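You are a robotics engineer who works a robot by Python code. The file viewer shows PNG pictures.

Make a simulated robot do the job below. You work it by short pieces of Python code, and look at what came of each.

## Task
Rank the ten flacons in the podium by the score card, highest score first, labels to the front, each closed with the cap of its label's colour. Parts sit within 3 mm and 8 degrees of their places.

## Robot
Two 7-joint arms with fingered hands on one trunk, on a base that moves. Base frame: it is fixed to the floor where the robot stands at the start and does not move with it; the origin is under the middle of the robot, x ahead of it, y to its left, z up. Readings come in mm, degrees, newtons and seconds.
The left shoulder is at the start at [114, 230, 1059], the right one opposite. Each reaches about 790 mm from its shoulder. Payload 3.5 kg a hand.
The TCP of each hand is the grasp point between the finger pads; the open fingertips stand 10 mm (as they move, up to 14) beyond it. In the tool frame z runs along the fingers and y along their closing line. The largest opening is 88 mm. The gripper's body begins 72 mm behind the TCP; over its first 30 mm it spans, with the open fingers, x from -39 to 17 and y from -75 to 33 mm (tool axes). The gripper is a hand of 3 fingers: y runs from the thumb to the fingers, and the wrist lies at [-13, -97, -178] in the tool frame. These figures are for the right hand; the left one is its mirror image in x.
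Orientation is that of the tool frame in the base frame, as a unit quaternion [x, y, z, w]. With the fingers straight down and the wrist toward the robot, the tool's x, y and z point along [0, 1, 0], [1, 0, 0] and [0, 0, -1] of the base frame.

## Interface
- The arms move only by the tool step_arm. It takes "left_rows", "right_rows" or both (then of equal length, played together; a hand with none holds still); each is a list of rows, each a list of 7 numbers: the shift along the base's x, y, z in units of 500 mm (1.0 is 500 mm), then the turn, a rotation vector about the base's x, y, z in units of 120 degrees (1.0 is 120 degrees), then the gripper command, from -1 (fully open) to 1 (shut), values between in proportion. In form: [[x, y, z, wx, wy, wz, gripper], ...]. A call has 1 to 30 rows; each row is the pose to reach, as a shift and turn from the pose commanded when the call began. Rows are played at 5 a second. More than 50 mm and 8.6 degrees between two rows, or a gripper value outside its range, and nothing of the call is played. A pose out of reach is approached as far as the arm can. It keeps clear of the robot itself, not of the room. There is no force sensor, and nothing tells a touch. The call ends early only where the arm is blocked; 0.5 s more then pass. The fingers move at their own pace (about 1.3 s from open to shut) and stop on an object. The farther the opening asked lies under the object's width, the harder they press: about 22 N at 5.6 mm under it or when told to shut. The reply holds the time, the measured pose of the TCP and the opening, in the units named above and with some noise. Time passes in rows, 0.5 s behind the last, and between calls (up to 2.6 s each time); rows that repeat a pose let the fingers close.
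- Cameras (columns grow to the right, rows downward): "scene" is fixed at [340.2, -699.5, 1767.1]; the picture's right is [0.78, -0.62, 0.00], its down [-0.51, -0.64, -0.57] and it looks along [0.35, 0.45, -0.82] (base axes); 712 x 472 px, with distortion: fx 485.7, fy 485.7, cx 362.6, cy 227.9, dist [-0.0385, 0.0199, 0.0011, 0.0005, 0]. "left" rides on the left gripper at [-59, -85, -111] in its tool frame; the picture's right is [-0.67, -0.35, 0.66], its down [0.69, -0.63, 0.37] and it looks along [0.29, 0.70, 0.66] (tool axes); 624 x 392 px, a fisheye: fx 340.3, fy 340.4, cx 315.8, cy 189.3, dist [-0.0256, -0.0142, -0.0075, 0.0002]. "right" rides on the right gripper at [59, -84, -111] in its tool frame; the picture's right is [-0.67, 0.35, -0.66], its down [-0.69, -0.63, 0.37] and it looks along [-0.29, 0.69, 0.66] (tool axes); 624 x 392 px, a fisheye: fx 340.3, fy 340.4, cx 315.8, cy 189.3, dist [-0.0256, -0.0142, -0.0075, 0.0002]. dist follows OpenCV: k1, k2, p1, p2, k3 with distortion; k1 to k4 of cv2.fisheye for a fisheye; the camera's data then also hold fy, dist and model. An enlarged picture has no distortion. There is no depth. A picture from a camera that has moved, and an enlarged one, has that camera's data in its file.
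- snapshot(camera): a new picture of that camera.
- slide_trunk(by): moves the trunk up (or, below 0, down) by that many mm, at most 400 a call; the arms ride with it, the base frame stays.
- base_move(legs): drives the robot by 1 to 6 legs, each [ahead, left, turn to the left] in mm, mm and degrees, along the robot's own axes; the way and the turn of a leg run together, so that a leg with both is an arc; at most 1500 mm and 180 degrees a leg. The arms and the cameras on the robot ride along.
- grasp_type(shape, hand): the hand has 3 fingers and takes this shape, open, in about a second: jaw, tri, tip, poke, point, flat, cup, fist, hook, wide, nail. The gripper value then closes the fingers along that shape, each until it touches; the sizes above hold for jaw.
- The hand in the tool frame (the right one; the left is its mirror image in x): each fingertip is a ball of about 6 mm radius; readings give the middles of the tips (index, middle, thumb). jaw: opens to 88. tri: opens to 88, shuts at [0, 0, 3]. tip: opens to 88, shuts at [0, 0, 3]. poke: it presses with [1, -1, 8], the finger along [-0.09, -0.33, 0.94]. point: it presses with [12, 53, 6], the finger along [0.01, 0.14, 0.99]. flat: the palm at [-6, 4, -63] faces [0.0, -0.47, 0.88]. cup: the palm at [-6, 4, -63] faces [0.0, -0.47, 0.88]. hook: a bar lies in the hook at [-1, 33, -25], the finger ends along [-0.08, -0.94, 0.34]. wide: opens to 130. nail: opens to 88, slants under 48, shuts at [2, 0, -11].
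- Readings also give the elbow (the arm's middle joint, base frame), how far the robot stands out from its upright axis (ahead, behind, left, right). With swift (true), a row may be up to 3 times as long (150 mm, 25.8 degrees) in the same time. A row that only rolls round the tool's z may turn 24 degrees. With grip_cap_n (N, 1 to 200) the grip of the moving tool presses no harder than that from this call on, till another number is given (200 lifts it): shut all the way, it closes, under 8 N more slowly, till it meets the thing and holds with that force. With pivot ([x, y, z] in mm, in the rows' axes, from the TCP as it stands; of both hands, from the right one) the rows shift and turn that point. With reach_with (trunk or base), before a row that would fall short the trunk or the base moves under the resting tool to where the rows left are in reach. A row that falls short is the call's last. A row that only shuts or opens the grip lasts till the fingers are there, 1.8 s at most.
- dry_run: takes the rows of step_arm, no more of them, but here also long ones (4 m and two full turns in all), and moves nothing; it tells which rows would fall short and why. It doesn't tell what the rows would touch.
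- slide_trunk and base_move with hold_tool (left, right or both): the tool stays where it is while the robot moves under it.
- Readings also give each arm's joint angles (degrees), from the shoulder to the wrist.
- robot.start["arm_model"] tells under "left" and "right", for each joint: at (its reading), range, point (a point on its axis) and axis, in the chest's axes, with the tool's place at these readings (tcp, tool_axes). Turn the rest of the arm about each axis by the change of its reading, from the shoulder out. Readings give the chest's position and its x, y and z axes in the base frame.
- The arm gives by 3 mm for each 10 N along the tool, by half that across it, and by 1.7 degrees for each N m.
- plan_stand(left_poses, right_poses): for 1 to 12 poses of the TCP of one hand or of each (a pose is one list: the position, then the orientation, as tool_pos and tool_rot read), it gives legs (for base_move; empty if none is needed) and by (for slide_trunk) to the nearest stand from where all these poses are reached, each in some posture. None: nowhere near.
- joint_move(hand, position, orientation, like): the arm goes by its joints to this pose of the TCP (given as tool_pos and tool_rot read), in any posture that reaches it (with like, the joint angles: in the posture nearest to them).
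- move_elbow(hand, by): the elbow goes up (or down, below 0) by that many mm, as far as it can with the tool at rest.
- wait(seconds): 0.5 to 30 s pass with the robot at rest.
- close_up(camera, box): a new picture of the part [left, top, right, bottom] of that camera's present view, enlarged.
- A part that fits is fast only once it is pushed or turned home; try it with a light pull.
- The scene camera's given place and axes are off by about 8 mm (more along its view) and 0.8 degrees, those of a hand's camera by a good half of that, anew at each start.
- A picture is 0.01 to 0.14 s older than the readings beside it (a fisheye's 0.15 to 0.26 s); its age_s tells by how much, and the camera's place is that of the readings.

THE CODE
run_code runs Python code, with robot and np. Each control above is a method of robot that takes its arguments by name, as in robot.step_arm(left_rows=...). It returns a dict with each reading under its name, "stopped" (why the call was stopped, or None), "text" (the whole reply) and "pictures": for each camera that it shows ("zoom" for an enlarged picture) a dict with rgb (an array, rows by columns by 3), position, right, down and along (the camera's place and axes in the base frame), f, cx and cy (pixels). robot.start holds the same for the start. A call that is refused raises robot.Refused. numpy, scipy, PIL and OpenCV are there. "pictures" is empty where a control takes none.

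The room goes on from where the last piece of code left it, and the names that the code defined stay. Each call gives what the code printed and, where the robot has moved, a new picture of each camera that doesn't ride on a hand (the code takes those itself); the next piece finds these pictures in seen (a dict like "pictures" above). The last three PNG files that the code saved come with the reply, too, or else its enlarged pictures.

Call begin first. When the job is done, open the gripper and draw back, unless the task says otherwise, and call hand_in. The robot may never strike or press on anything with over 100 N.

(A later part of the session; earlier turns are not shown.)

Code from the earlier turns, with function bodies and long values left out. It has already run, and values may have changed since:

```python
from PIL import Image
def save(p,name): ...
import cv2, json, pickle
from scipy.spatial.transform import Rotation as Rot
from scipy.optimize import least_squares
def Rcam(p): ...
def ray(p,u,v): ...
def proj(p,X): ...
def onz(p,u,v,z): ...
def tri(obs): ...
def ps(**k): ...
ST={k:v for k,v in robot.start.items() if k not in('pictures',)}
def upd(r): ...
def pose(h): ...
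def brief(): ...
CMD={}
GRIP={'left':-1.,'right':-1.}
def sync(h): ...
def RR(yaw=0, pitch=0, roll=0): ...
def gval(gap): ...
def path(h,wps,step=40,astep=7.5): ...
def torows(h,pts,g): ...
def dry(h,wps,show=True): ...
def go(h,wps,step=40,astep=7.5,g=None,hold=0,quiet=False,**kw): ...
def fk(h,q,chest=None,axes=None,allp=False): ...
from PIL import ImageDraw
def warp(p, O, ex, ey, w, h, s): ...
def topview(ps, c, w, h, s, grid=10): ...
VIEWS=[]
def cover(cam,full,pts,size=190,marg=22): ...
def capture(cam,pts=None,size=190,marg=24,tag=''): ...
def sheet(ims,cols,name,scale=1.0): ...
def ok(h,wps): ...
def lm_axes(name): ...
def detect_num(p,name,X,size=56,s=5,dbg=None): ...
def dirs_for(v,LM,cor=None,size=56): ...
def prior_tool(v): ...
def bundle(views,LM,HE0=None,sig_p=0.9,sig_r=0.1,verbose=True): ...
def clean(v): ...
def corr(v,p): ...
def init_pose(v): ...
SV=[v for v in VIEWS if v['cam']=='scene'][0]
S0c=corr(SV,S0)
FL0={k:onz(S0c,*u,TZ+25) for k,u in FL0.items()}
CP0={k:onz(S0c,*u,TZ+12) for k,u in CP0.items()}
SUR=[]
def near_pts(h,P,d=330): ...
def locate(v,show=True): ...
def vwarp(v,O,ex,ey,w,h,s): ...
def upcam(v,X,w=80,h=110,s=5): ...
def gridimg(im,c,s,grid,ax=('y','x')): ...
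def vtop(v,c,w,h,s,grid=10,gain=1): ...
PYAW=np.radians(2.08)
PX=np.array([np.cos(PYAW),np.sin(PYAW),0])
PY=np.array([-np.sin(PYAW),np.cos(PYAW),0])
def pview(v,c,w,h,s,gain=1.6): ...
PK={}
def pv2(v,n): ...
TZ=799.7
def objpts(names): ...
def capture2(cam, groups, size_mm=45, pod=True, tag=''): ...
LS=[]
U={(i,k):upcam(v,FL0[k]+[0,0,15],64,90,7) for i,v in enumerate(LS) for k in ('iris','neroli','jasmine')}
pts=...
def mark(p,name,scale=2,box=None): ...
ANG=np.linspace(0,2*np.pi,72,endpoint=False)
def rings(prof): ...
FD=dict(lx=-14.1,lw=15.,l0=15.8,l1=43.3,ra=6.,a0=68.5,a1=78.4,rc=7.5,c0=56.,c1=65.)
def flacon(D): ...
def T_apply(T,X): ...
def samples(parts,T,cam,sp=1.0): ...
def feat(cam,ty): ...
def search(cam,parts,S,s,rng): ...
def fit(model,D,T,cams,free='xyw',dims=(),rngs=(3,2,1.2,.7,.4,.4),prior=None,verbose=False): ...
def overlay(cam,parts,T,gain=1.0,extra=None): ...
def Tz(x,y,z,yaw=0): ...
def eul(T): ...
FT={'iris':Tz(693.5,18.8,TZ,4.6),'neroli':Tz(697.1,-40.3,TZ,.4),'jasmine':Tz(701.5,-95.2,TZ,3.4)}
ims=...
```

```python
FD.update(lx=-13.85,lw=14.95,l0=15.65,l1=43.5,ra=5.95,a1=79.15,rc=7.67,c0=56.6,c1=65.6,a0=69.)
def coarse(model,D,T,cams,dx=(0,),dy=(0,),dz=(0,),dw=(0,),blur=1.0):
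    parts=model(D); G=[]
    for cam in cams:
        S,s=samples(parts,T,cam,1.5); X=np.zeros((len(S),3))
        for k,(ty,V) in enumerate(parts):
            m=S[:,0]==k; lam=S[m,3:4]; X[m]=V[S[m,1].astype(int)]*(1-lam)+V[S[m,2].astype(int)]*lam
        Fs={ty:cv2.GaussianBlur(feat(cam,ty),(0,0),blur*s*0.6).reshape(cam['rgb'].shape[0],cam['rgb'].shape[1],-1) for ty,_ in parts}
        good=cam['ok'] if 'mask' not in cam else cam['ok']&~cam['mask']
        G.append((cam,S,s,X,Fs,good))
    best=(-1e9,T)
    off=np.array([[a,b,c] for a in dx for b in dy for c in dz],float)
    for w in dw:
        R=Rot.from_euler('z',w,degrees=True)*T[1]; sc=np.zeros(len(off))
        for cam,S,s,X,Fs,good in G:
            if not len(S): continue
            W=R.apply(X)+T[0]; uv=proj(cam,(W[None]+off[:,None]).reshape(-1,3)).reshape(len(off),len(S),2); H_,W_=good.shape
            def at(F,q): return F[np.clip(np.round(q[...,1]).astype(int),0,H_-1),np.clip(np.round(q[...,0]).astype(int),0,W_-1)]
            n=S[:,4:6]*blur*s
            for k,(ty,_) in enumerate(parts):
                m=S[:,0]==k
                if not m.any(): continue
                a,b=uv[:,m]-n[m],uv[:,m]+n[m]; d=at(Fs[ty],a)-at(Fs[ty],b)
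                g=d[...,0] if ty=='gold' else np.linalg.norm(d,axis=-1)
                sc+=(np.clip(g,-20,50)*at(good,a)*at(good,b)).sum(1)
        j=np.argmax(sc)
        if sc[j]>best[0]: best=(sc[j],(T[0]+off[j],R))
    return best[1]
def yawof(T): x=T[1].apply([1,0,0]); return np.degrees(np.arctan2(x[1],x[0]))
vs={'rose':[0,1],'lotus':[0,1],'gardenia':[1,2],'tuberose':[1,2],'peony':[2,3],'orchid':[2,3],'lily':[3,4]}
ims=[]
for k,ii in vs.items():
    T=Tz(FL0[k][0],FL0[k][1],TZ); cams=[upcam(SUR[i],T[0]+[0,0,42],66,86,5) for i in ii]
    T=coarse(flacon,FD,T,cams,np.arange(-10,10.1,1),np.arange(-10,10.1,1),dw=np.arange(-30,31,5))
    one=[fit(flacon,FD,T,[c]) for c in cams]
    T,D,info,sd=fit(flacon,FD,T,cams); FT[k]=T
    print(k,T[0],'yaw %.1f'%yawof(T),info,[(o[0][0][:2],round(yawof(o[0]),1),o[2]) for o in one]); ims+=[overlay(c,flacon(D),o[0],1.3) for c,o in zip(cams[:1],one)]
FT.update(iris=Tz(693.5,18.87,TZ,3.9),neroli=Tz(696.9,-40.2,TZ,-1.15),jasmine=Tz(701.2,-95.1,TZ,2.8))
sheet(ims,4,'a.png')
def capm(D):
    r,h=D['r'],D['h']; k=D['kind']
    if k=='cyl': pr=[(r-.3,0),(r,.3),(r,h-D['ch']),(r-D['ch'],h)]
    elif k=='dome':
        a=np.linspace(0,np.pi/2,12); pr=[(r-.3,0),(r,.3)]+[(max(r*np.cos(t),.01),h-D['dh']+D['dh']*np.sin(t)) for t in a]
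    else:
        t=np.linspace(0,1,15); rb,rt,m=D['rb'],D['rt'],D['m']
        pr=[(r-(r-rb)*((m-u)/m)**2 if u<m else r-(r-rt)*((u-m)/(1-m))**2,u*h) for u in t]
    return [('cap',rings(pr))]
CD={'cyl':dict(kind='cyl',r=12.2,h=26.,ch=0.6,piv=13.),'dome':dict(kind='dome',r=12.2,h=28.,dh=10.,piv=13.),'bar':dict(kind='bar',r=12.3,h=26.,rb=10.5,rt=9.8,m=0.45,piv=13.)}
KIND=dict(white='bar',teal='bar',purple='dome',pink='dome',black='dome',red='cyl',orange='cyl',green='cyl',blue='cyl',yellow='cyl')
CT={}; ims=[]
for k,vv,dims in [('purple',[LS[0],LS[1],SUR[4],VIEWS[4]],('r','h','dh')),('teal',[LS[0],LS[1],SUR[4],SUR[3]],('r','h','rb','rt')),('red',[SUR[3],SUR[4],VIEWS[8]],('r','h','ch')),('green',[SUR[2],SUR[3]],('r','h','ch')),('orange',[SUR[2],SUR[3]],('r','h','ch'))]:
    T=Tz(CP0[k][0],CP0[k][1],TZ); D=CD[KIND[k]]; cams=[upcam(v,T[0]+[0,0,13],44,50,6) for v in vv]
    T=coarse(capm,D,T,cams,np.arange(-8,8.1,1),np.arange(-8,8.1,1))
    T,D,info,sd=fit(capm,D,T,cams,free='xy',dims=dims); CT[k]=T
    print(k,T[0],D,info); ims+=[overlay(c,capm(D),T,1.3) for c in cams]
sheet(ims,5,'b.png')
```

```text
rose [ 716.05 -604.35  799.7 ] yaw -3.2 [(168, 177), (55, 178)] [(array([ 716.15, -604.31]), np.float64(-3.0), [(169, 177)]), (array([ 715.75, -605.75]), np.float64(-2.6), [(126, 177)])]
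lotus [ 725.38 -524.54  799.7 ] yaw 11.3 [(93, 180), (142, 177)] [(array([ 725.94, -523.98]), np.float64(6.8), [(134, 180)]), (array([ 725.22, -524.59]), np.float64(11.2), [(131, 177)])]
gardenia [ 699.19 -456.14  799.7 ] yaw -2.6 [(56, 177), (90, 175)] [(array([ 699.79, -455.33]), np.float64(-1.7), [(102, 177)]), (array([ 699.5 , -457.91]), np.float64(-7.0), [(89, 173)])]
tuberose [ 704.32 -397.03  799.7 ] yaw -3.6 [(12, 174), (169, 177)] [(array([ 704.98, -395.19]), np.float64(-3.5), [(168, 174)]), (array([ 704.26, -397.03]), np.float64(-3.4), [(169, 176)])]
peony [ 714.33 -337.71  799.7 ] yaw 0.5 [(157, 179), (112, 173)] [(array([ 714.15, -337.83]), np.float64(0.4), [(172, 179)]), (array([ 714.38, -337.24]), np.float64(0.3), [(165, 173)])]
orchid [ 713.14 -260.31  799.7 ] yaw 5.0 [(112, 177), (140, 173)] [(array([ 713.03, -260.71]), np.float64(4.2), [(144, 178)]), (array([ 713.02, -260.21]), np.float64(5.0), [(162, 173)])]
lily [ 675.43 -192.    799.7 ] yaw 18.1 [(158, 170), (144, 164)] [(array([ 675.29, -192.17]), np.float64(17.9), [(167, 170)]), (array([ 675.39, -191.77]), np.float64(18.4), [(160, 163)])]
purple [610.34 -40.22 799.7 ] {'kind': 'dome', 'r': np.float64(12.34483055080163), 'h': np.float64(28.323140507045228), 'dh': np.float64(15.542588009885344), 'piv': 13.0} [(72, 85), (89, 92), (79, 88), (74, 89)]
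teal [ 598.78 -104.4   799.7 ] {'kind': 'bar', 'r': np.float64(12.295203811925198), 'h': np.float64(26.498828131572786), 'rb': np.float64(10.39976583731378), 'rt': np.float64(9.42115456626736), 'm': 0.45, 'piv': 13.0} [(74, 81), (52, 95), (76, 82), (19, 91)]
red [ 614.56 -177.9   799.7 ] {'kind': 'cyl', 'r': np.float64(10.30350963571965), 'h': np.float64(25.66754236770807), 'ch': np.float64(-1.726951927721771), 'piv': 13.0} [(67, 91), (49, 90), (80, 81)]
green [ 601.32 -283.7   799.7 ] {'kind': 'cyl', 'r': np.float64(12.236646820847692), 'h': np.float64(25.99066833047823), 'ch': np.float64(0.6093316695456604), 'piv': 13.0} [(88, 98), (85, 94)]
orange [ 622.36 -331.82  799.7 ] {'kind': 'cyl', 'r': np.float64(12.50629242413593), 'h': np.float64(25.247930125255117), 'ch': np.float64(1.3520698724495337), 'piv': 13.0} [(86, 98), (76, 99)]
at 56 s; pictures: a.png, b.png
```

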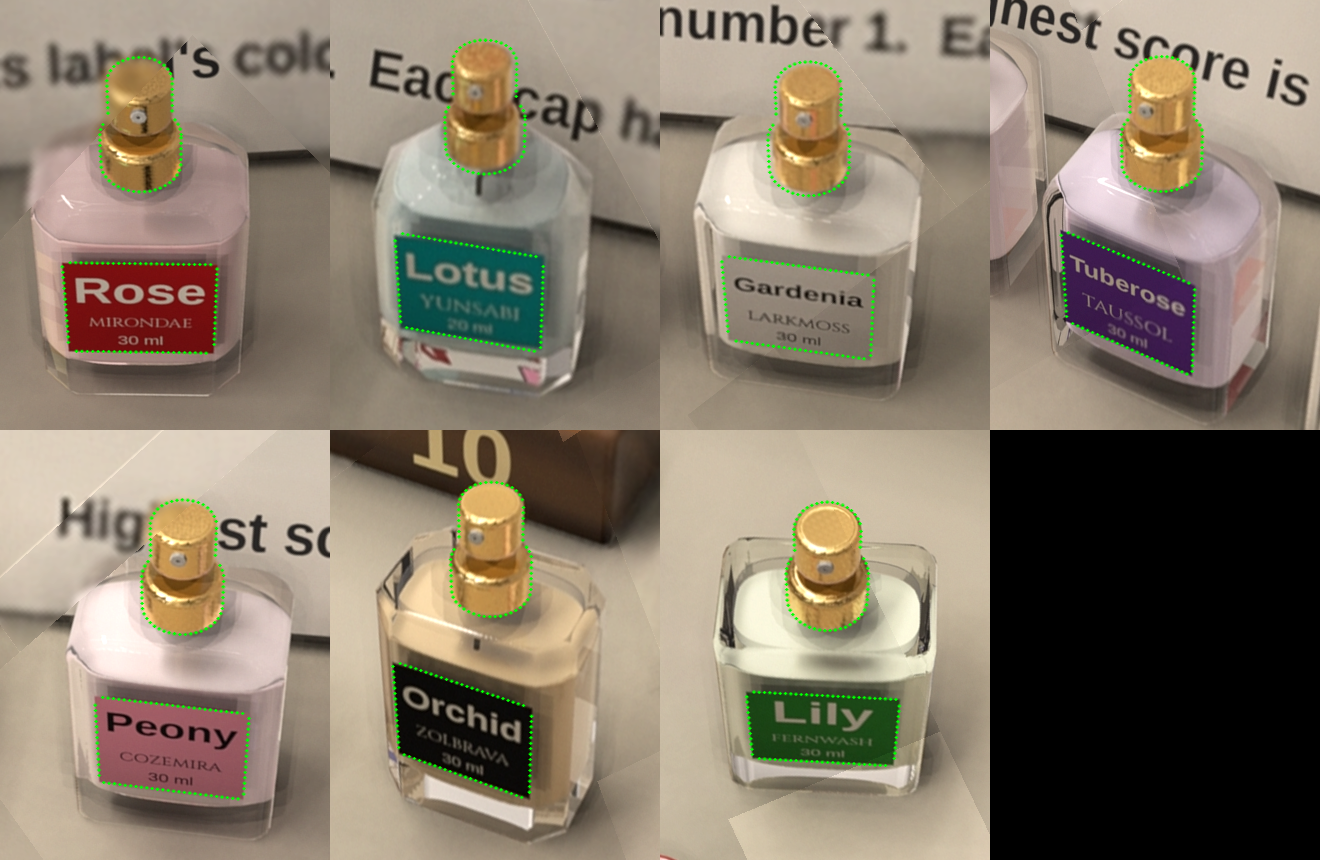

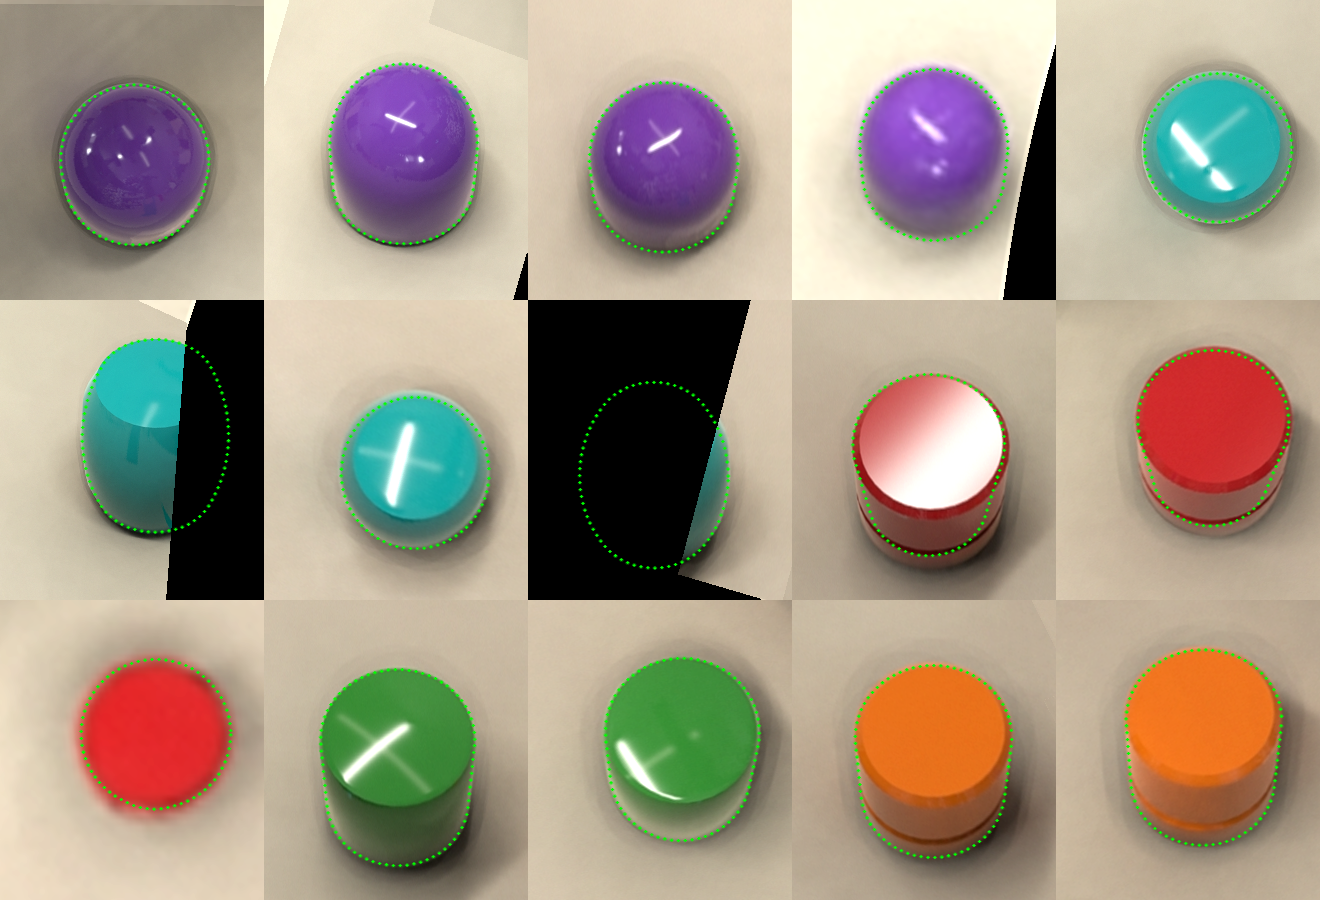

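```python
def grip(h,gap=None,cap=None,n=2,shut=False):
    g=1.0 if shut else gval(gap); GRIP[h]=g; kw={}
    if cap: kw['grip_cap_n']=cap
    r=upd(robot.step_arm(**{h+'_rows':[[0,0,0,0,0,0,g]]*n},**kw))
    print(h,'gap',ST[h+'_finger_gap'],'tips',ST[h+'_fingertips'],'pos-cmd',pose(h)[0]-CMD[h][0],r['stopped'] or ''); return r
def fpts(T): return T_apply(T,np.array([[0,0,0],[0,0,79.]]))
def look(h,Ts,pod=True,size_mm=48):
    return capture2(h,[fpts(T) if np.ndim(T[0])==1 and isinstance(T,tuple) else T for T in Ts],size_mm=size_mm,pod=pod)
def toolT(v): return v['toolfit']
def rel(A,B): return (A[1].inv().apply(B[0]-A[0]),A[1].inv()*B[1])
def comp(A,B): return (A[0]+A[1].apply(B[0]),A[1]*B[1])
def inv(A): return (-A[1].inv().apply(A[0]),A[1].inv())
T=FT['jasmine']; Rg=RR(yawof(T))
wp=[([680,60,980],RR(-10,5)),([T[0][0],T[0][1],980],Rg),([T[0][0],T[0][1],905],Rg,25)]
if ok('left',wp+[([T[0][0],T[0][1],835],Rg)]):
    go('left',wp,g=gval(52),hold=3); print(ST['left_fingertips'])
    v=look('left',[T]); c=upcam(v,T[0]+[0,0,42],80,100,6)
    T2,_,info,sd=fit(flacon,FD,T,[c],rngs=(1.5,1,.5,.4)); print(T2[0],yawof(T2),info)
    sheet([v['full']['rgb'],overlay(c,flacon(FD),T2)],2,'a.png')
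```

```text
left at [697.6 -94.1 906.3] err [-3.6  1.   1.3] rot err [ 0.24 -0.08  0.12] gap 51.3 j [125.7, 25.7, -89.3, 99.2, 102.1, -99.2, 137.1]
[[-4.5, 32.1, 3.0], [8.6, 31.8, 3.1], [-0.4, -32.4, 3.1]]
locate left 10 corr [ 1.08 -0.21 -0.79  0.01  0.03  0.06] res med/max 0.05 1.06 ('tool-cmd', array([-1.94,  0.93,  0.48]), array([ 0.26, -0.04,  0.21]))
[701.24 -95.01 799.7 ] 3.0013453562094483 [(172, 172)]
at 59 s; pictures: scene, a.png
```

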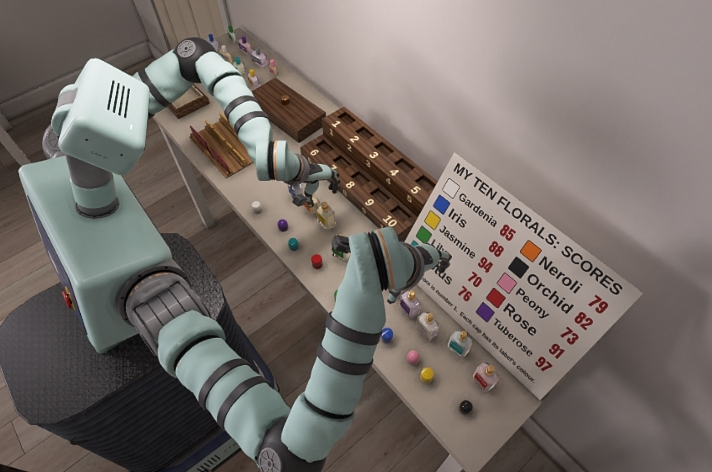

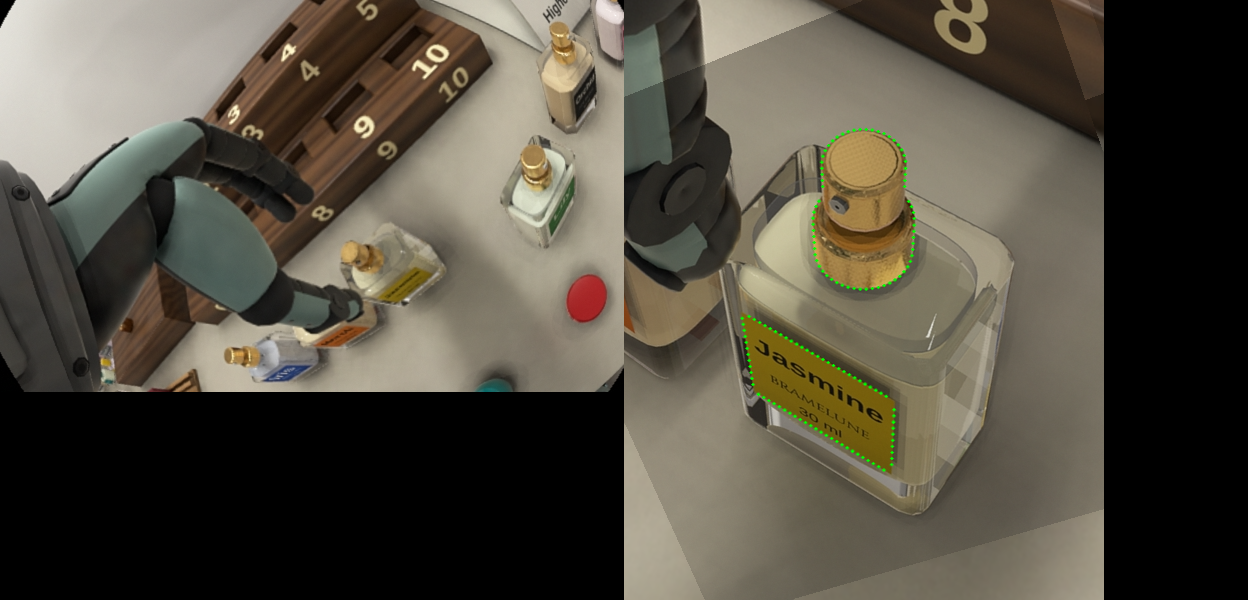

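```python
def servo_cmd(h,v,target):
    # command that brings the visually located tool to the target pose
    tp,tR=v['toolfit']; cp,cR=v['cmd']
    return (target[0]+(cp-tp), target[1]*tR.inv()*cR)
tgt=(T2[0]+[0,0,38],RR(yawof(T2))); cp,cR=servo_cmd('left',v,tgt)
wp=[([680,-320,1020],RR(30,0)),([690,-290,980],RR(45,0))]
if ok('right',wp): go('right',wp)
go('left',[(cp+[0,0,60],cR,20),(cp+[0,0,12],cR,15)],hold=2)
vr=look('right',[T2],size_mm=90); vs_=capture2('scene',[fpts(T2)],size_mm=110,pod=False); vs_['campose']=SV['campose']
sheet([upcam(vr,T2[0]+[0,0,65],120,150,4.5)['rgb'],upcam(vs_,T2[0]+[0,0,65],120,150,4.5)['rgb']],2,'a.png'); save(vr['full'],'b.png')
```

```text
right at [ 691.6 -289.8  980. ] err [1.6 0.2 0. ] rot err [0.09 0.21 0.08] gap 87.9 j [0.5, 123.9, 21.6, 110.7, 148.5, -53.7, -7.3]
left at [702.  -95.9 851.4] err [-1.17  0.04  2.18] rot err [0.02 0.2  0.12] gap 51.3 j [121.0, 23.0, -92.3, 98.8, 95.3, -96.6, 139.3]
locate right 13 corr [ 0.34 -0.19  0.13 -0.01 -0.01  0.07] res med/max 0.06 0.29 ('tool-cmd', array([ 2.09, -0.27, -0.23]), array([0.05, 0.21, 0.08]))
at 62 s; pictures: scene, a.png, b.png
```

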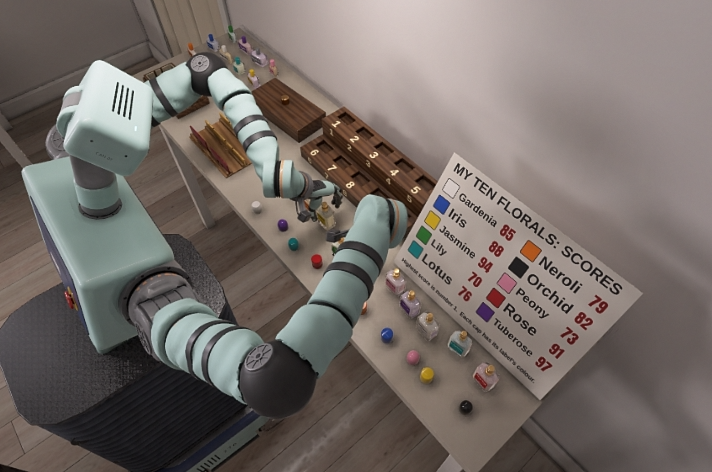

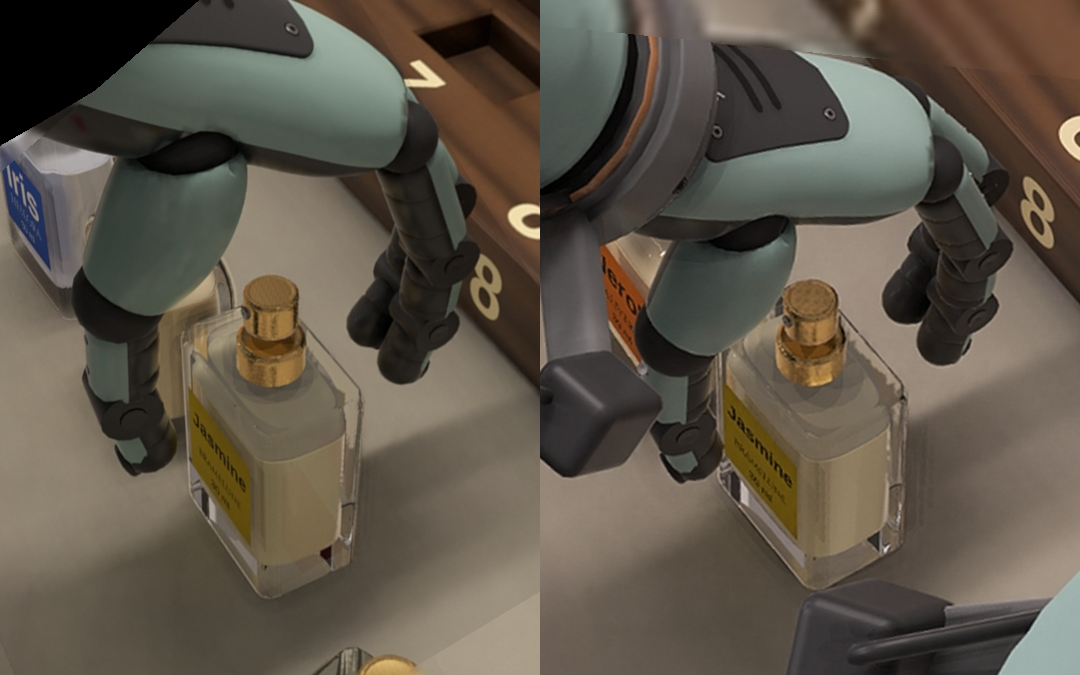

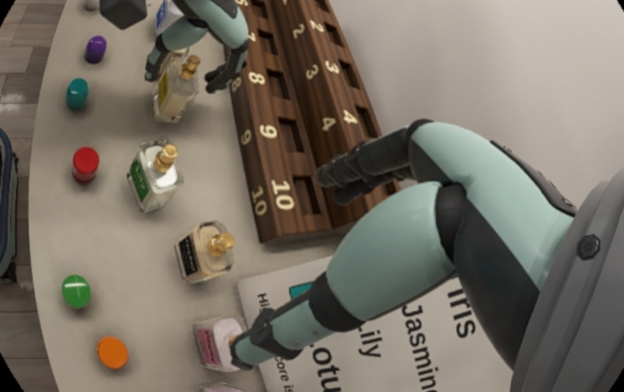

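```python
go('left',[(cp+[-0.3,0,3.0],cR,10)],hold=2)
grip('left',gap=36)
grip('left',shut=True,cap=14,n=3)
vr=look('right',[T2],size_mm=90); vl=look('left',[T2],size_mm=50)
cr=upcam(vr,T2[0]+[0,0,50],90,120,6); cl=upcam(vl,T2[0]+[0,0,42],90,120,6)
T3,_,info,sd=fit(flacon,FD,T2,[cr],free='xyzuvw',rngs=(2,1.5,1,.5,.4),prior=[3,3,1,2,2,3]); print(T3[0],eul(T3),info,sd)
sheet([overlay(cr,flacon(FD),T3),overlay(cl,flacon(FD),T3)],2,'a.png')
print('in hand',rel(vl['toolfit'],T3)[0])
```

```text
left at [701.2 -95.6 841.8] err [-1.67  0.34  1.58] rot err [0.02 0.2  0.12] gap 51.3 j [120.2, 22.5, -92.8, 98.7, 94.1, -96.2, 139.8]
left gap 35.9 tips [[-4.9, 23.4, 2.8], [9.1, 24.3, 3.0], [0.5, -25.4, 3.3]] pos-cmd [-1.67  0.34  1.78] 
left gap 22.3 tips [[-4.6, 15.5, 3.8], [9.3, 16.1, 3.0], [0.2, -17.6, 1.8]] pos-cmd [-1.67  0.44  1.58] 
locate right 13 corr [ 0.03 -0.25  0.18 -0.01 -0.04  0.07] res med/max 0.04 0.09 ('tool-cmd', array([ 1.92, -0.33, -0.24]), array([0.05, 0.19, 0.08]))
locate left 5 corr [ 0.01 -0.12 -0.39  0.07  0.02  0.  ] res med/max 0.03 0.04 ('tool-cmd', array([-1.12, -0.07,  1.  ]), array([0.19, 0.24, 0.16]))
[701.09 -94.43 799.46] [0.69 0.22 4.09] [(128, 161)] [0.17 0.34 0.44 0.28 0.09 0.19]
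in hand [ 1.65 -0.38 41.76]
at 66 s; pictures: scene, a.png
```

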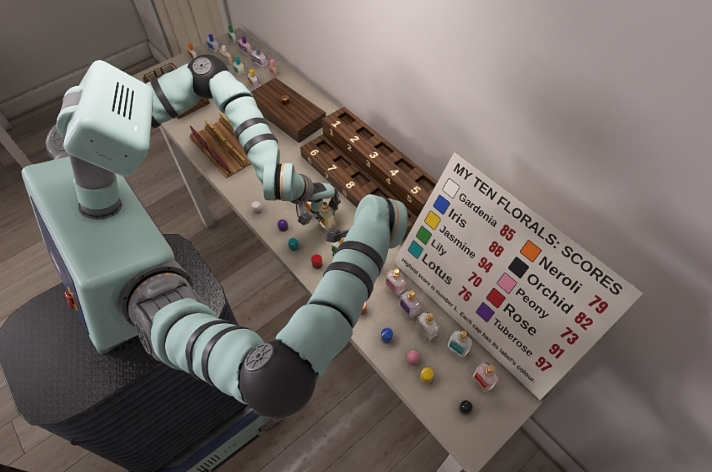

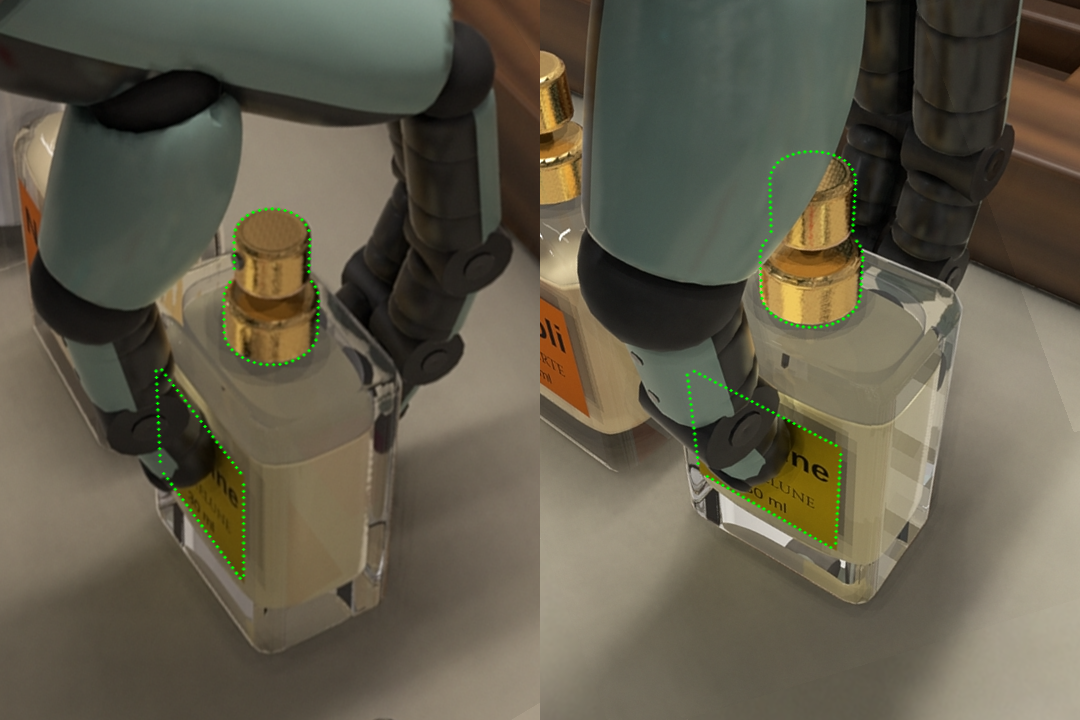

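```python
INH=rel(vl['toolfit'],T3)
p=CMD['left'][0]
go('left',[(p+[0,0,25],None,10),([p[0],p[1],985],None,30)])
print('gap',ST['left_finger_gap'])
def pocketT(n,dz=0): return Tz(PK[n][0],PK[n][1],PK[n][2]+dz,np.degrees(PYAW))
tt=comp(pocketT(2,20),inv(INH))
wp=[([800,0,990],RR(2),35),(tt[0]+[0,0,35],tt[1],35),(tt[0],tt[1],15)]
if ok('left',wp): go('left',wp,hold=3)
wp=[([790,-190,1010],RR(45,10))]
if ok('right',wp): go('right',wp,hold=3)
vl=look('left',[pocketT(2,20)],size_mm=60); Tg=comp(vl['toolfit'],INH); vr=look('right',[Tg],size_mm=60)
cr=upcam(vr,Tg[0]+[0,0,35],80,110,6); cl=upcam(vl,Tg[0]+[0,0,35],80,110,6)
for cams in ([cl],[cr],[cl,cr]):
    T4,_,info,sd=fit(flacon,FD,Tg,cams,free='xyzuvw',rngs=(2,1.5,1,.5,.4),prior=[2,2,2,3,3,3]); print(T4[0],eul(T4),info,sd)
print('predicted',Tg[0],eul(Tg),'pocket',PK[2])
def rim(n,w=23.5,d=15.85): return np.array([PK[n]+a*d*PX+b*w*PY for a,b in((1,1),(1,-1),(-1,-1),(-1,1))])
def foot(T): return T_apply(T,np.array([[13,20.5,0],[13,-20.5,0],[-13,-20.5,0],[-13,20.5,0.]]))
sheet([overlay(c,flacon(FD),T4,1.2,[rim(2),foot(T4)]) for c in (cl,cr)],2,'a.png')
```

```text
left at [702.2 -96.8 985.1] err [-0.67 -0.86  0.1 ] rot err [0.02 0.2  0.12] gap 21.6 j [134.1, 28.7, -85.0, 94.5, 113.6, -102.8, 130.7]
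gap 21.6
left at [913.   17.8 954.4] err [-0.78 -0.5   2.81] rot err [ 0.1  -0.06 -0.04] gap 21.6 j [114.8, 32.3, -77.5, 59.7, 95.3, -85.4, 82.1]
right at [ 788.2 -190.2 1007.4] err [-1.8 -0.2 -2.6] rot err [-0.    0.17  0.06] gap 87.9 j [-33.3, 140.5, 54.8, 93.7, 150.0, -40.0, -10.1]
locate left 4 corr [ 0.59  0.72 -0.16 -0.   -0.01  0.05] res med/max 0.02 0.04 ('tool-cmd', array([-0.24,  0.65,  1.98]), array([ 0.07, -0.07,  0.03]))
locate right 18 corr [ 0.3   0.04 -0.69  0.04 -0.12  0.03] res med/max 0.04 0.11 ('tool-cmd', array([-0.82, -0.38, -2.55]), array([ 0.02, -0.03,  0.16]))
[912.9   19.94 912.21] [-0.65  0.03  1.43] [(118, 197)] [0.19 0.14 0.28 0.13 0.15 0.18]
[914.1   21.   911.43] [-0.65  0.    1.42] [(136, 176)] [0.22 0.24 0.16 0.16 0.16 0.13]
[912.95  19.68 912.2 ] [-0.86  0.05  1.12] [(118, 197), (140, 176)] [0.05 0.05 0.06 0.09 0.08 0.11]
predicted [913.15  20.09 911.8 ] [ 0.07 -0.07  2.11] pocket [913.34  19.4  889.82]
at 72 s; pictures: scene, a.png
```

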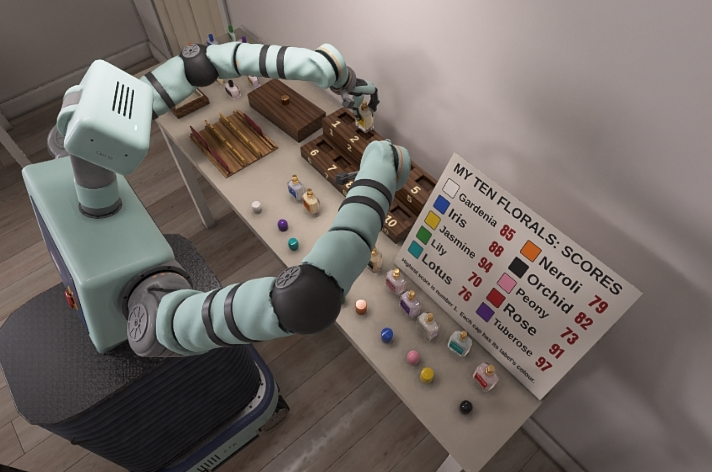

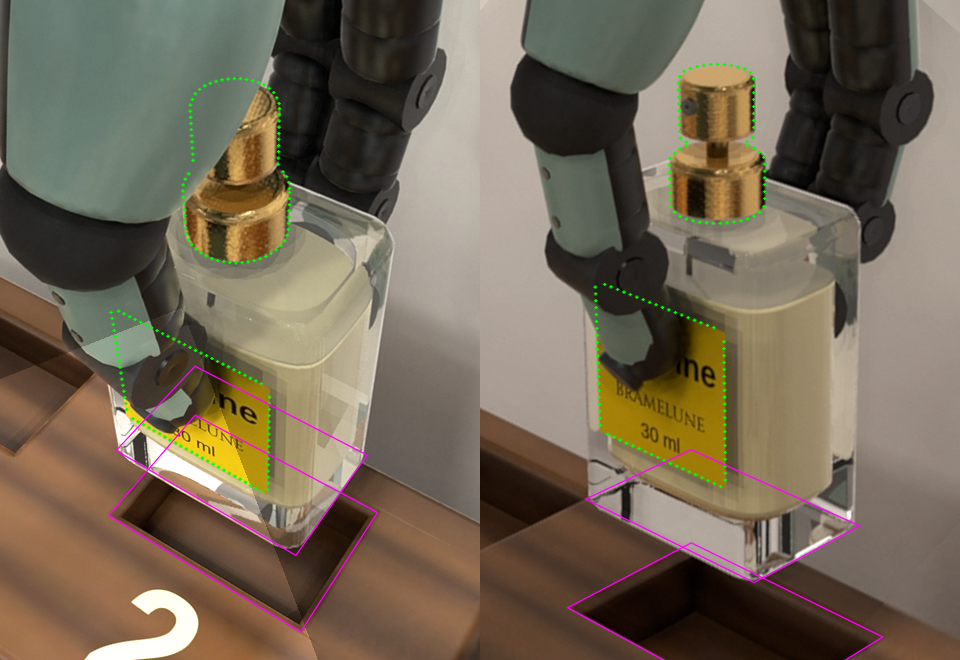

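```python
def move_obj(h,Tnow,Twant,step=10,hold=3,via=None):
    # move the hand so that the held object goes from Tnow to Twant
    dR=Twant[1]*Tnow[1].inv(); cp,cR=CMD[h]
    p=Twant[0]+dR.apply(cp-Tnow[0]); wp=[(p,dR*cR,step)]
    if via is not None: wp=[(p+via,dR*cR,step)]+wp
    return go(h,wp,hold=hold,quiet=True)
def meas_held(h,model,D,inh,prior=[1,1,1,1.5,1.5,1.5],rngs=(1.5,1,.5,.4),pod=True,box=(80,110),cz=35):
    Tg=comp((CMD[h][0],CMD[h][1]),inh)
    v=look(h,[Tg] if model is flacon else [T_apply(Tg,np.array([[0,0,-22.],[0,0,26]]))],size_mm=52,pod=pod); Tg=comp(v['toolfit'],inh)
    c=upcam(v,Tg[0]+[0,0,cz],box[0],box[1],6)
    T,_,info,sd=fit(model,D,Tg,[c],free='xyzuvw' if model is flacon else 'xyzuv',rngs=rngs,prior=prior)
    print('  held at',T[0],'rot',eul(T),info,'shift in hand',T[0]-Tg[0])
    return T,v,c
INH=rel(vl['toolfit'],T4)
move_obj('left',T4,pocketT(2,3))
T5,v,c=meas_held('left',flacon,FD,INH); im1=overlay(c,flacon(FD),T5,1.2,[rim(2),foot(T5)])
err=T5[0]-PK[2]; print('err',err)
if np.abs(err[:2]).max()<0.9:
    move_obj('left',T5,pocketT(2,-8),step=4)
    T6,v,c=meas_held('left',flacon,FD,INH); im2=overlay(c,flacon(FD),T6,1.2,[rim(2),foot(T6)]); print('err',T6[0]-PK[2])
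    sheet([im1,im2],2,'a.png')
```

```text
locate left 5 corr [ 0.78 -0.24  0.09  0.01 -0.03  0.03] res med/max 0.03 0.05 ('tool-cmd', array([-0.27,  0.78,  1.53]), array([0.1 , 0.18, 0.09]))
  held at [913.    19.86 892.58] rot [0.35 0.17 2.49] [(117, 198)] shift in hand [-0.15  0.28  0.21]
err [-0.34  0.47  2.76]
locate left 4 corr [ 0.54 -0.45 -0.64  0.04  0.05  0.01] res med/max 0.05 0.07 ('tool-cmd', array([0.72, 0.34, 1.32]), array([ 0.2 ,  0.13, -0.01]))
  held at [914.32  18.63 881.63] rot [-0.15  0.08  2.32] [(121, 196)] shift in hand [-0.2  -0.11  0.23]
err [ 0.97 -0.77 -8.19]
at 75 s; pictures: scene, a.png
```

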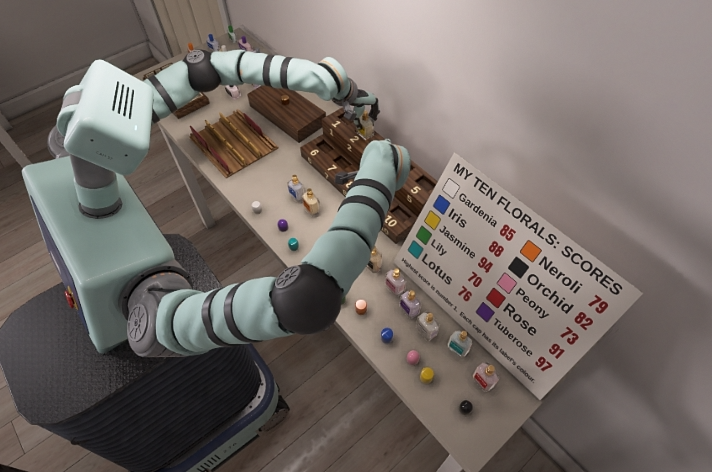

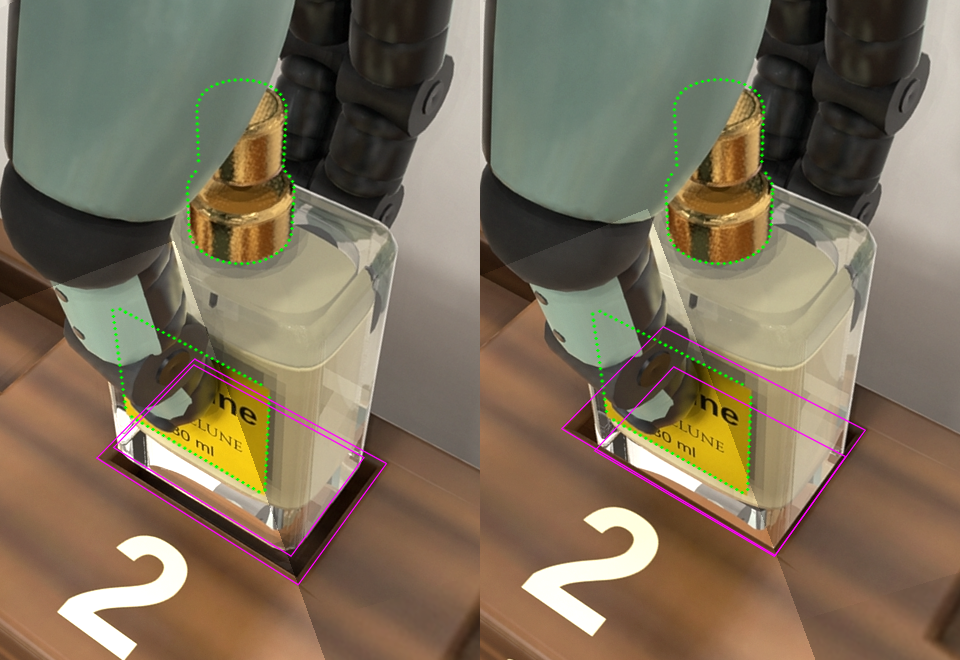

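```python
Tw=pocketT(2,-13.8); Tw=(Tw[0]+0.4*np.r_[(T6[0]-PK[2])[:2],0],Tw[1])
move_obj('left',T6,Tw,step=3)
T7,v,c=meas_held('left',flacon,FD,INH); print('err',T7[0]-PK[2])
if T7[0][2]-PK[2][2]<-12.8:
    grip('left',gap=46,n=3)
    p=CMD['left'][0]; go('left',[(p+[0,0,20],None,10),(p+[0,0,65],None,20)],hold=2)
    vl=look('left',[T7]); vr=look('right',[T7])
    cams=[upcam(w,T7[0]+[0,0,42],70,100,6) for w in (vl,vr)]
    T8,_,info,sd=fit(flacon,FD,T7,cams,free='xyzuvw',rngs=(2,1.5,1,.5,.4)); print(T8[0]-PK[2],eul(T8),info); FT['jasmine']=T8
    sheet([overlay(c,flacon(FD),T8,1.2,[rim(2)]) for c in cams],2,'a.png')
```

```text
locate left 5 corr [-0.03  0.41  0.81  0.01  0.01  0.04] res med/max 0.03 0.06 ('tool-cmd', array([0.02, 0.19, 1.69]), array([0.07, 0.23, 0.25]))
  held at [913.06  19.08 876.16] rot [-0.05  0.17  2.48] [(116, 196)] shift in hand [-0.09  0.13  0.01]
err [ -0.28  -0.32 -13.66]
left gap 44.6 tips [[-4.8, 29.0, 3.4], [10.1, 29.7, 3.8], [-0.3, -30.5, 2.4]] pos-cmd [-0.34  0.23  1.37] 
left at [913.2  18.2 982.9] err [-0.54  0.63  2.07] rot err [0.01 0.16 0.22] gap 44.6 j [117.1, 31.2, -75.5, 56.6, 97.3, -89.4, 81.2]
locate left 6 corr [ 0.23  0.28 -0.57 -0.05 -0.    0.05] res med/max 0.04 0.09 ('tool-cmd', array([-0.08,  0.7 ,  1.57]), array([-0.05,  0.17,  0.26]))
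locate right 18 corr [-0.   -0.64 -0.96  0.07 -0.11  0.03] res med/max 0.05 0.12 ('tool-cmd', array([-1.18,  0.07, -1.67]), array([ 0.02, -0.03,  0.15]))
[ -0.35  -0.71 -13.7 ] [-0.19 -0.05  2.71] [(151, 172), (147, 174)]
at 79 s; pictures: scene, a.png
```

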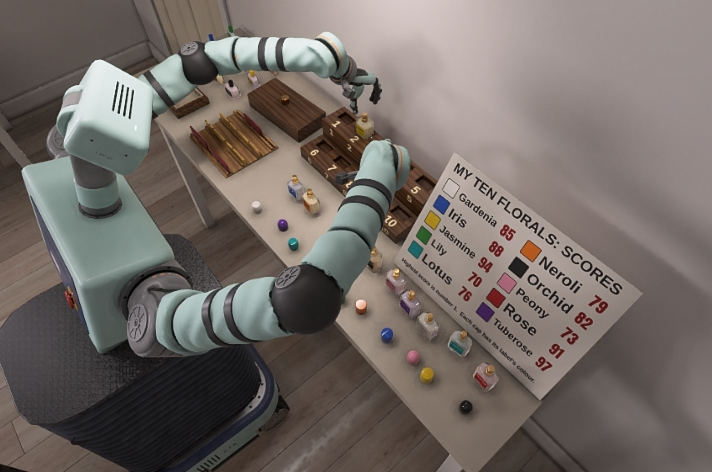

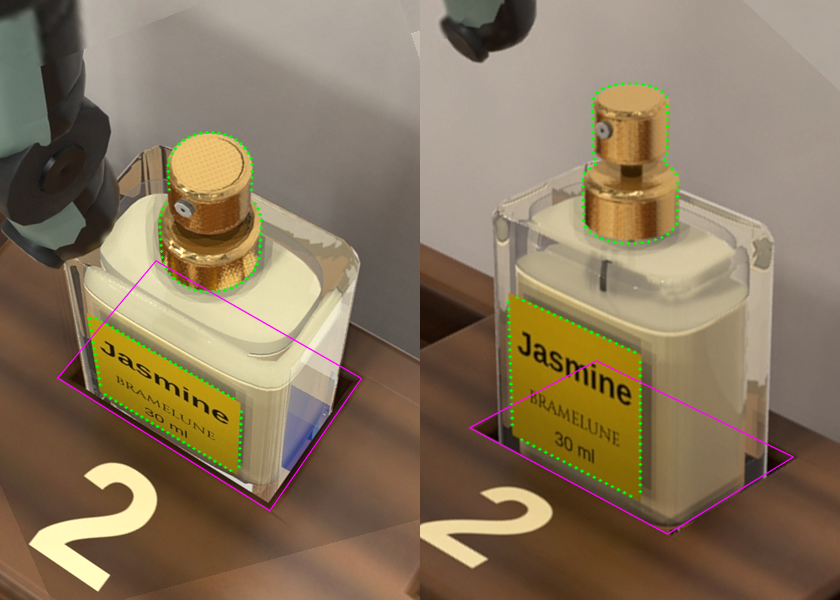

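```python
for n,(u,v,z) in {'wheelFR':(288,410,20),'bumperFR':(278,400,120),'bumperF':(255,362,150),'leg left foot':(208,226,0),'left furniture foot':(38,183,0),'corner':(168,62,0),'skirting':(60,85,0),'edgeA':(210,182,TZ),'edgeB':(465,470,TZ)}.items(): print(n,onz(S0c,u,v,z))
f=corr(SUR[0],SUR[0]['full']); print('leg right foot',onz(f,80,352,0))
f=corr(VIEWS[0],VIEWS[0]['full'])
wp=[([700,-300,1080],RR(20,0)),([660,-330,1080],RR(0,0))]
if ok('right',wp): go('right',wp)
wp=[([800,40,1050],RR(0)),([680,120,1080],RR(0))]
if ok('left',wp): go('left',wp,hold=2)
v=capture('left'); init_pose(v); z=robot.close_up(camera='left',box=[470,250,624,392])['pictures']['zoom']; v['zooms'].append(z)
v2=capture('right'); init_pose(v2); z=robot.close_up(camera='right',box=[0,250,154,392])['pictures']['zoom']; v2['zooms'].append(z)
sheet([vtop(w,[450,-50,130],900,500,0.8,100,1.5) for w in (v,v2)],2,'a.png')
brief()
```

```text
wheelFR [ 412.08 -177.91   20.  ]
bumperFR [ 399.67 -159.68  120.  ]
bumperF [406.74 -12.25 150.  ]
leg left foot [575.68 722.67   0.  ]
left furniture foot [  47.14 1476.1    -0.  ]
corner [ 960.85 1954.      0.  ]
skirting [ 380.15 2157.18    0.  ]
edgeA [540.17 205.23 799.7 ]
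edgeB [ 571.16 -700.09  799.7 ]
leg right foot [ 650.6  -669.28    0.  ]
right at [ 660.4 -328.3 1080.1] err [0.4 1.7 0.1] rot err [ 0.   -0.16  0.16] gap 87.9 j [10.9, 113.9, 40.0, 114.8, 130.1, -94.9, 70.3]
left at [ 679.4  120.  1082.5] err [-0.6  0.   2.5] rot err [0.32 0.   0.  ] gap 45.2 j [134.4, 71.8, -76.0, 119.0, 126.3, -107.7, 112.0]
left [ 679.4  120.  1082.5] rot vs down [0.32 0.   0.  ] gap 45.2 j [134.4, 71.8, -76.0, 119.0, 126.3, -107.7, 112.0] elb [503.8, 405.6, 1214.5]
right [ 660.5 -329.6 1080.6] rot vs down [-0.08 -0.08  0.16] gap 87.9 j [10.8, 113.9, 39.9, 114.7, 130.1, -94.8, 70.1] elb [348.5, -507.7, 1161.7]
t 83.6 base [200.2, 2.5, -0.0] chest [257.5, -0.7, 1038.9] trunk [-125.0, 330.0] out [536.0, 238.0, 467.0, 583.0]
at 84 s; pictures: scene, a.png
```

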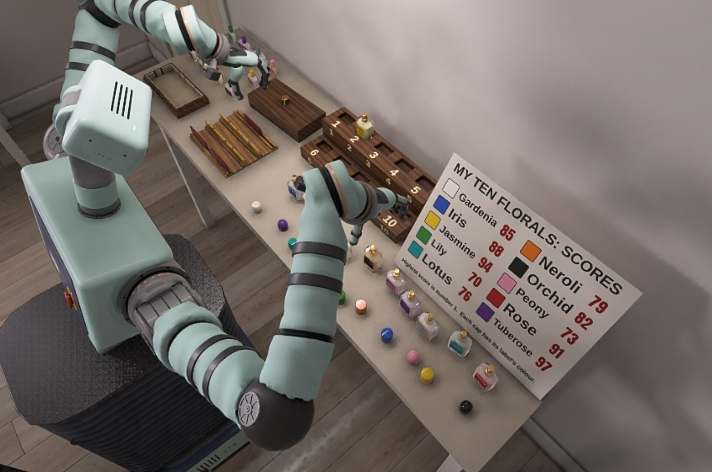

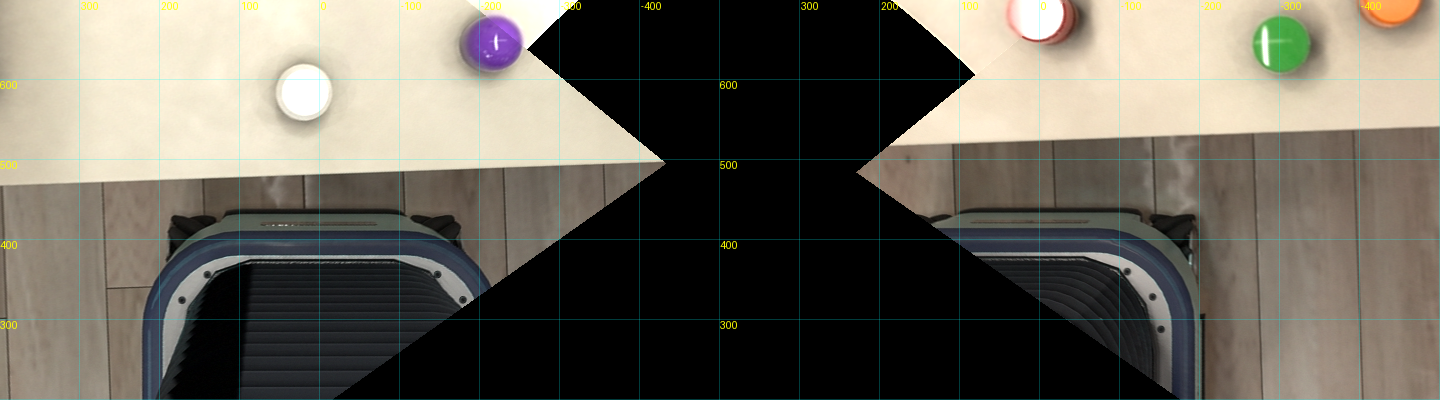

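```python
def drive(x,y):
    b0=np.array(ST['robot x, y, heading'],float); th=np.radians(b0[2]); d=np.array([x,y])-b0[:2]
    leg=[float(np.cos(th)*d[0]+np.sin(th)*d[1]),float(-np.sin(th)*d[0]+np.cos(th)*d[1]),float(-b0[2]) if abs(b0[2])>0.5 else 0.]
    r=upd(robot.base_move(legs=[leg])); 
    if r['stopped']: print(r['text']); raise RuntimeError('base stopped')
    r=upd(robot.wait(seconds=1.0)); b1=np.array(ST['robot x, y, heading'],float); dR=Rot.from_euler('z',b1[2]-b0[2],degrees=True)
    for h in CMD:
        CMD[h]=[np.r_[b1[:2],0]+dR.apply(CMD[h][0]-np.r_[b0[:2],0]),dR*CMD[h][1]]
    print('base',b1,'meas-cmd',[(pose(h)[0]-CMD[h][0]) for h in CMD])
def must(h,wp):
    if not ok(h,wp): raise RuntimeError('not in reach')
GH=42.
def approach_flacon(h,name,yoff=0,opening=52,xoff=0,zup=985,pod=True,dims=()):
    T=FT[name]; Rg=RR(yawof(T)+yoff); o=-Rg.apply([xoff,0,0]); P=T[0]+o
    wp=[([P[0],P[1],zup],Rg),([P[0],P[1],905],Rg,25)]
    must(h,wp+[([P[0],P[1],TZ+GH-3],Rg)]); go(h,wp,g=gval(opening),hold=3)
    v=look(h,[T],pod=pod); c=upcam(v,T[0]+[0,0,42],80,100,6)
    Tc=coarse(flacon,FD,T,[c],np.arange(-4,4.1,1),np.arange(-4,4.1,1),dw=np.arange(-6,6.1,3))
    T2,D,info,sd=fit(flacon,FD,Tc,[c],free='xyzw',rngs=(1.5,1,.5,.4),prior=[5,5,1,1,1,10],dims=dims)
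    print(name,T2[0],'yaw %.1f'%yawof(T2),info,'vs survey',T2[0]-T[0],{k:round(float(D[k]),2) for k in dims})
    Rg=RR(yawof(T2)+yoff); cp,cR=servo_cmd(h,v,(T2[0]+[0,0,GH]-Rg.apply([xoff,0,0]),Rg))
    return dict(h=h,name=name,T=T2,cp=cp,cR=cR,im=overlay(c,flacon(D),T2,1.2),info=info,pod=pod,v=v,yoff=yoff)
def take_flacon(A,width=26,cap=14):
    h=A['h']; cp,cR=A['cp'],A['cR']
    go(h,[(cp+[0,0,55],cR,15),(cp+[0,0,15],cR,15),(cp,cR,8)],hold=2,quiet=True)
    grip(h,gap=width+9); grip(h,shut=True,cap=cap,n=3)
    if not width-7<ST[h+'_finger_gap']<width+2: raise RuntimeError('odd gap')
    p=CMD[h][0]; go(h,[(p+[0,0,20],None,8)],hold=3,quiet=True)
    inh=rel((cp,cR),A['T']); e=rel(A['v']['toolfit'],A['v']['cmd']); inh=comp(e,inh) if False else rel((A['T'][0]+[0,0,GH]+0*cp,RR(yawof(A['T'])+A['yoff'])),A['T'])
    if 'xoff' in A: inh=(inh[0]+[A['xoff'],0,0],inh[1])
    T,v,c=meas_held(h,flacon,FD,inh,prior=[2,2,1.5,3,3,3],rngs=(2.5,1.5,1,.5,.4),pod=False)
    A['inh']=rel(v['toolfit'],T); A['im2']=overlay(c,flacon(FD),T,1.2); print('in hand',A['inh'][0],'gap',ST[h+'_finger_gap'])
    return A
def rise(h,z,step=30):
    p=CMD[h][0]; must(h,[([p[0],p[1],z],None)]); go(h,[([p[0],p[1],z],None,step)],quiet=True)
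drive(200,240)
A=approach_flacon('right','iris')
Image.fromarray(A['im']).save('a.png')
```

```text
base [199.2 235.    0.1] meas-cmd [array([0.01, 1.06, 2.1 ]), array([-0.58,  1.9 ,  0.4 ])]
right at [694.9  21.8 905.5] err [1.4  2.93 0.5 ] rot err [-0.25  0.07 -0.25] gap 53.0 j [-24.2, 138.4, 43.2, 127.0, 89.1, -53.2, 93.6]
locate right 10 corr [-1.12  0.63  0.21 -0.05  0.02  0.06] res med/max 0.04 0.97 ('tool-cmd', array([-0.36,  3.47,  0.68]), array([-0.23,  0.11, -0.19]))
iris [693.66  18.84 799.64] yaw 3.9 [(169, 169)] vs survey [ 0.16 -0.03 -0.06] {}
at 89 s; pictures: scene, a.png
```

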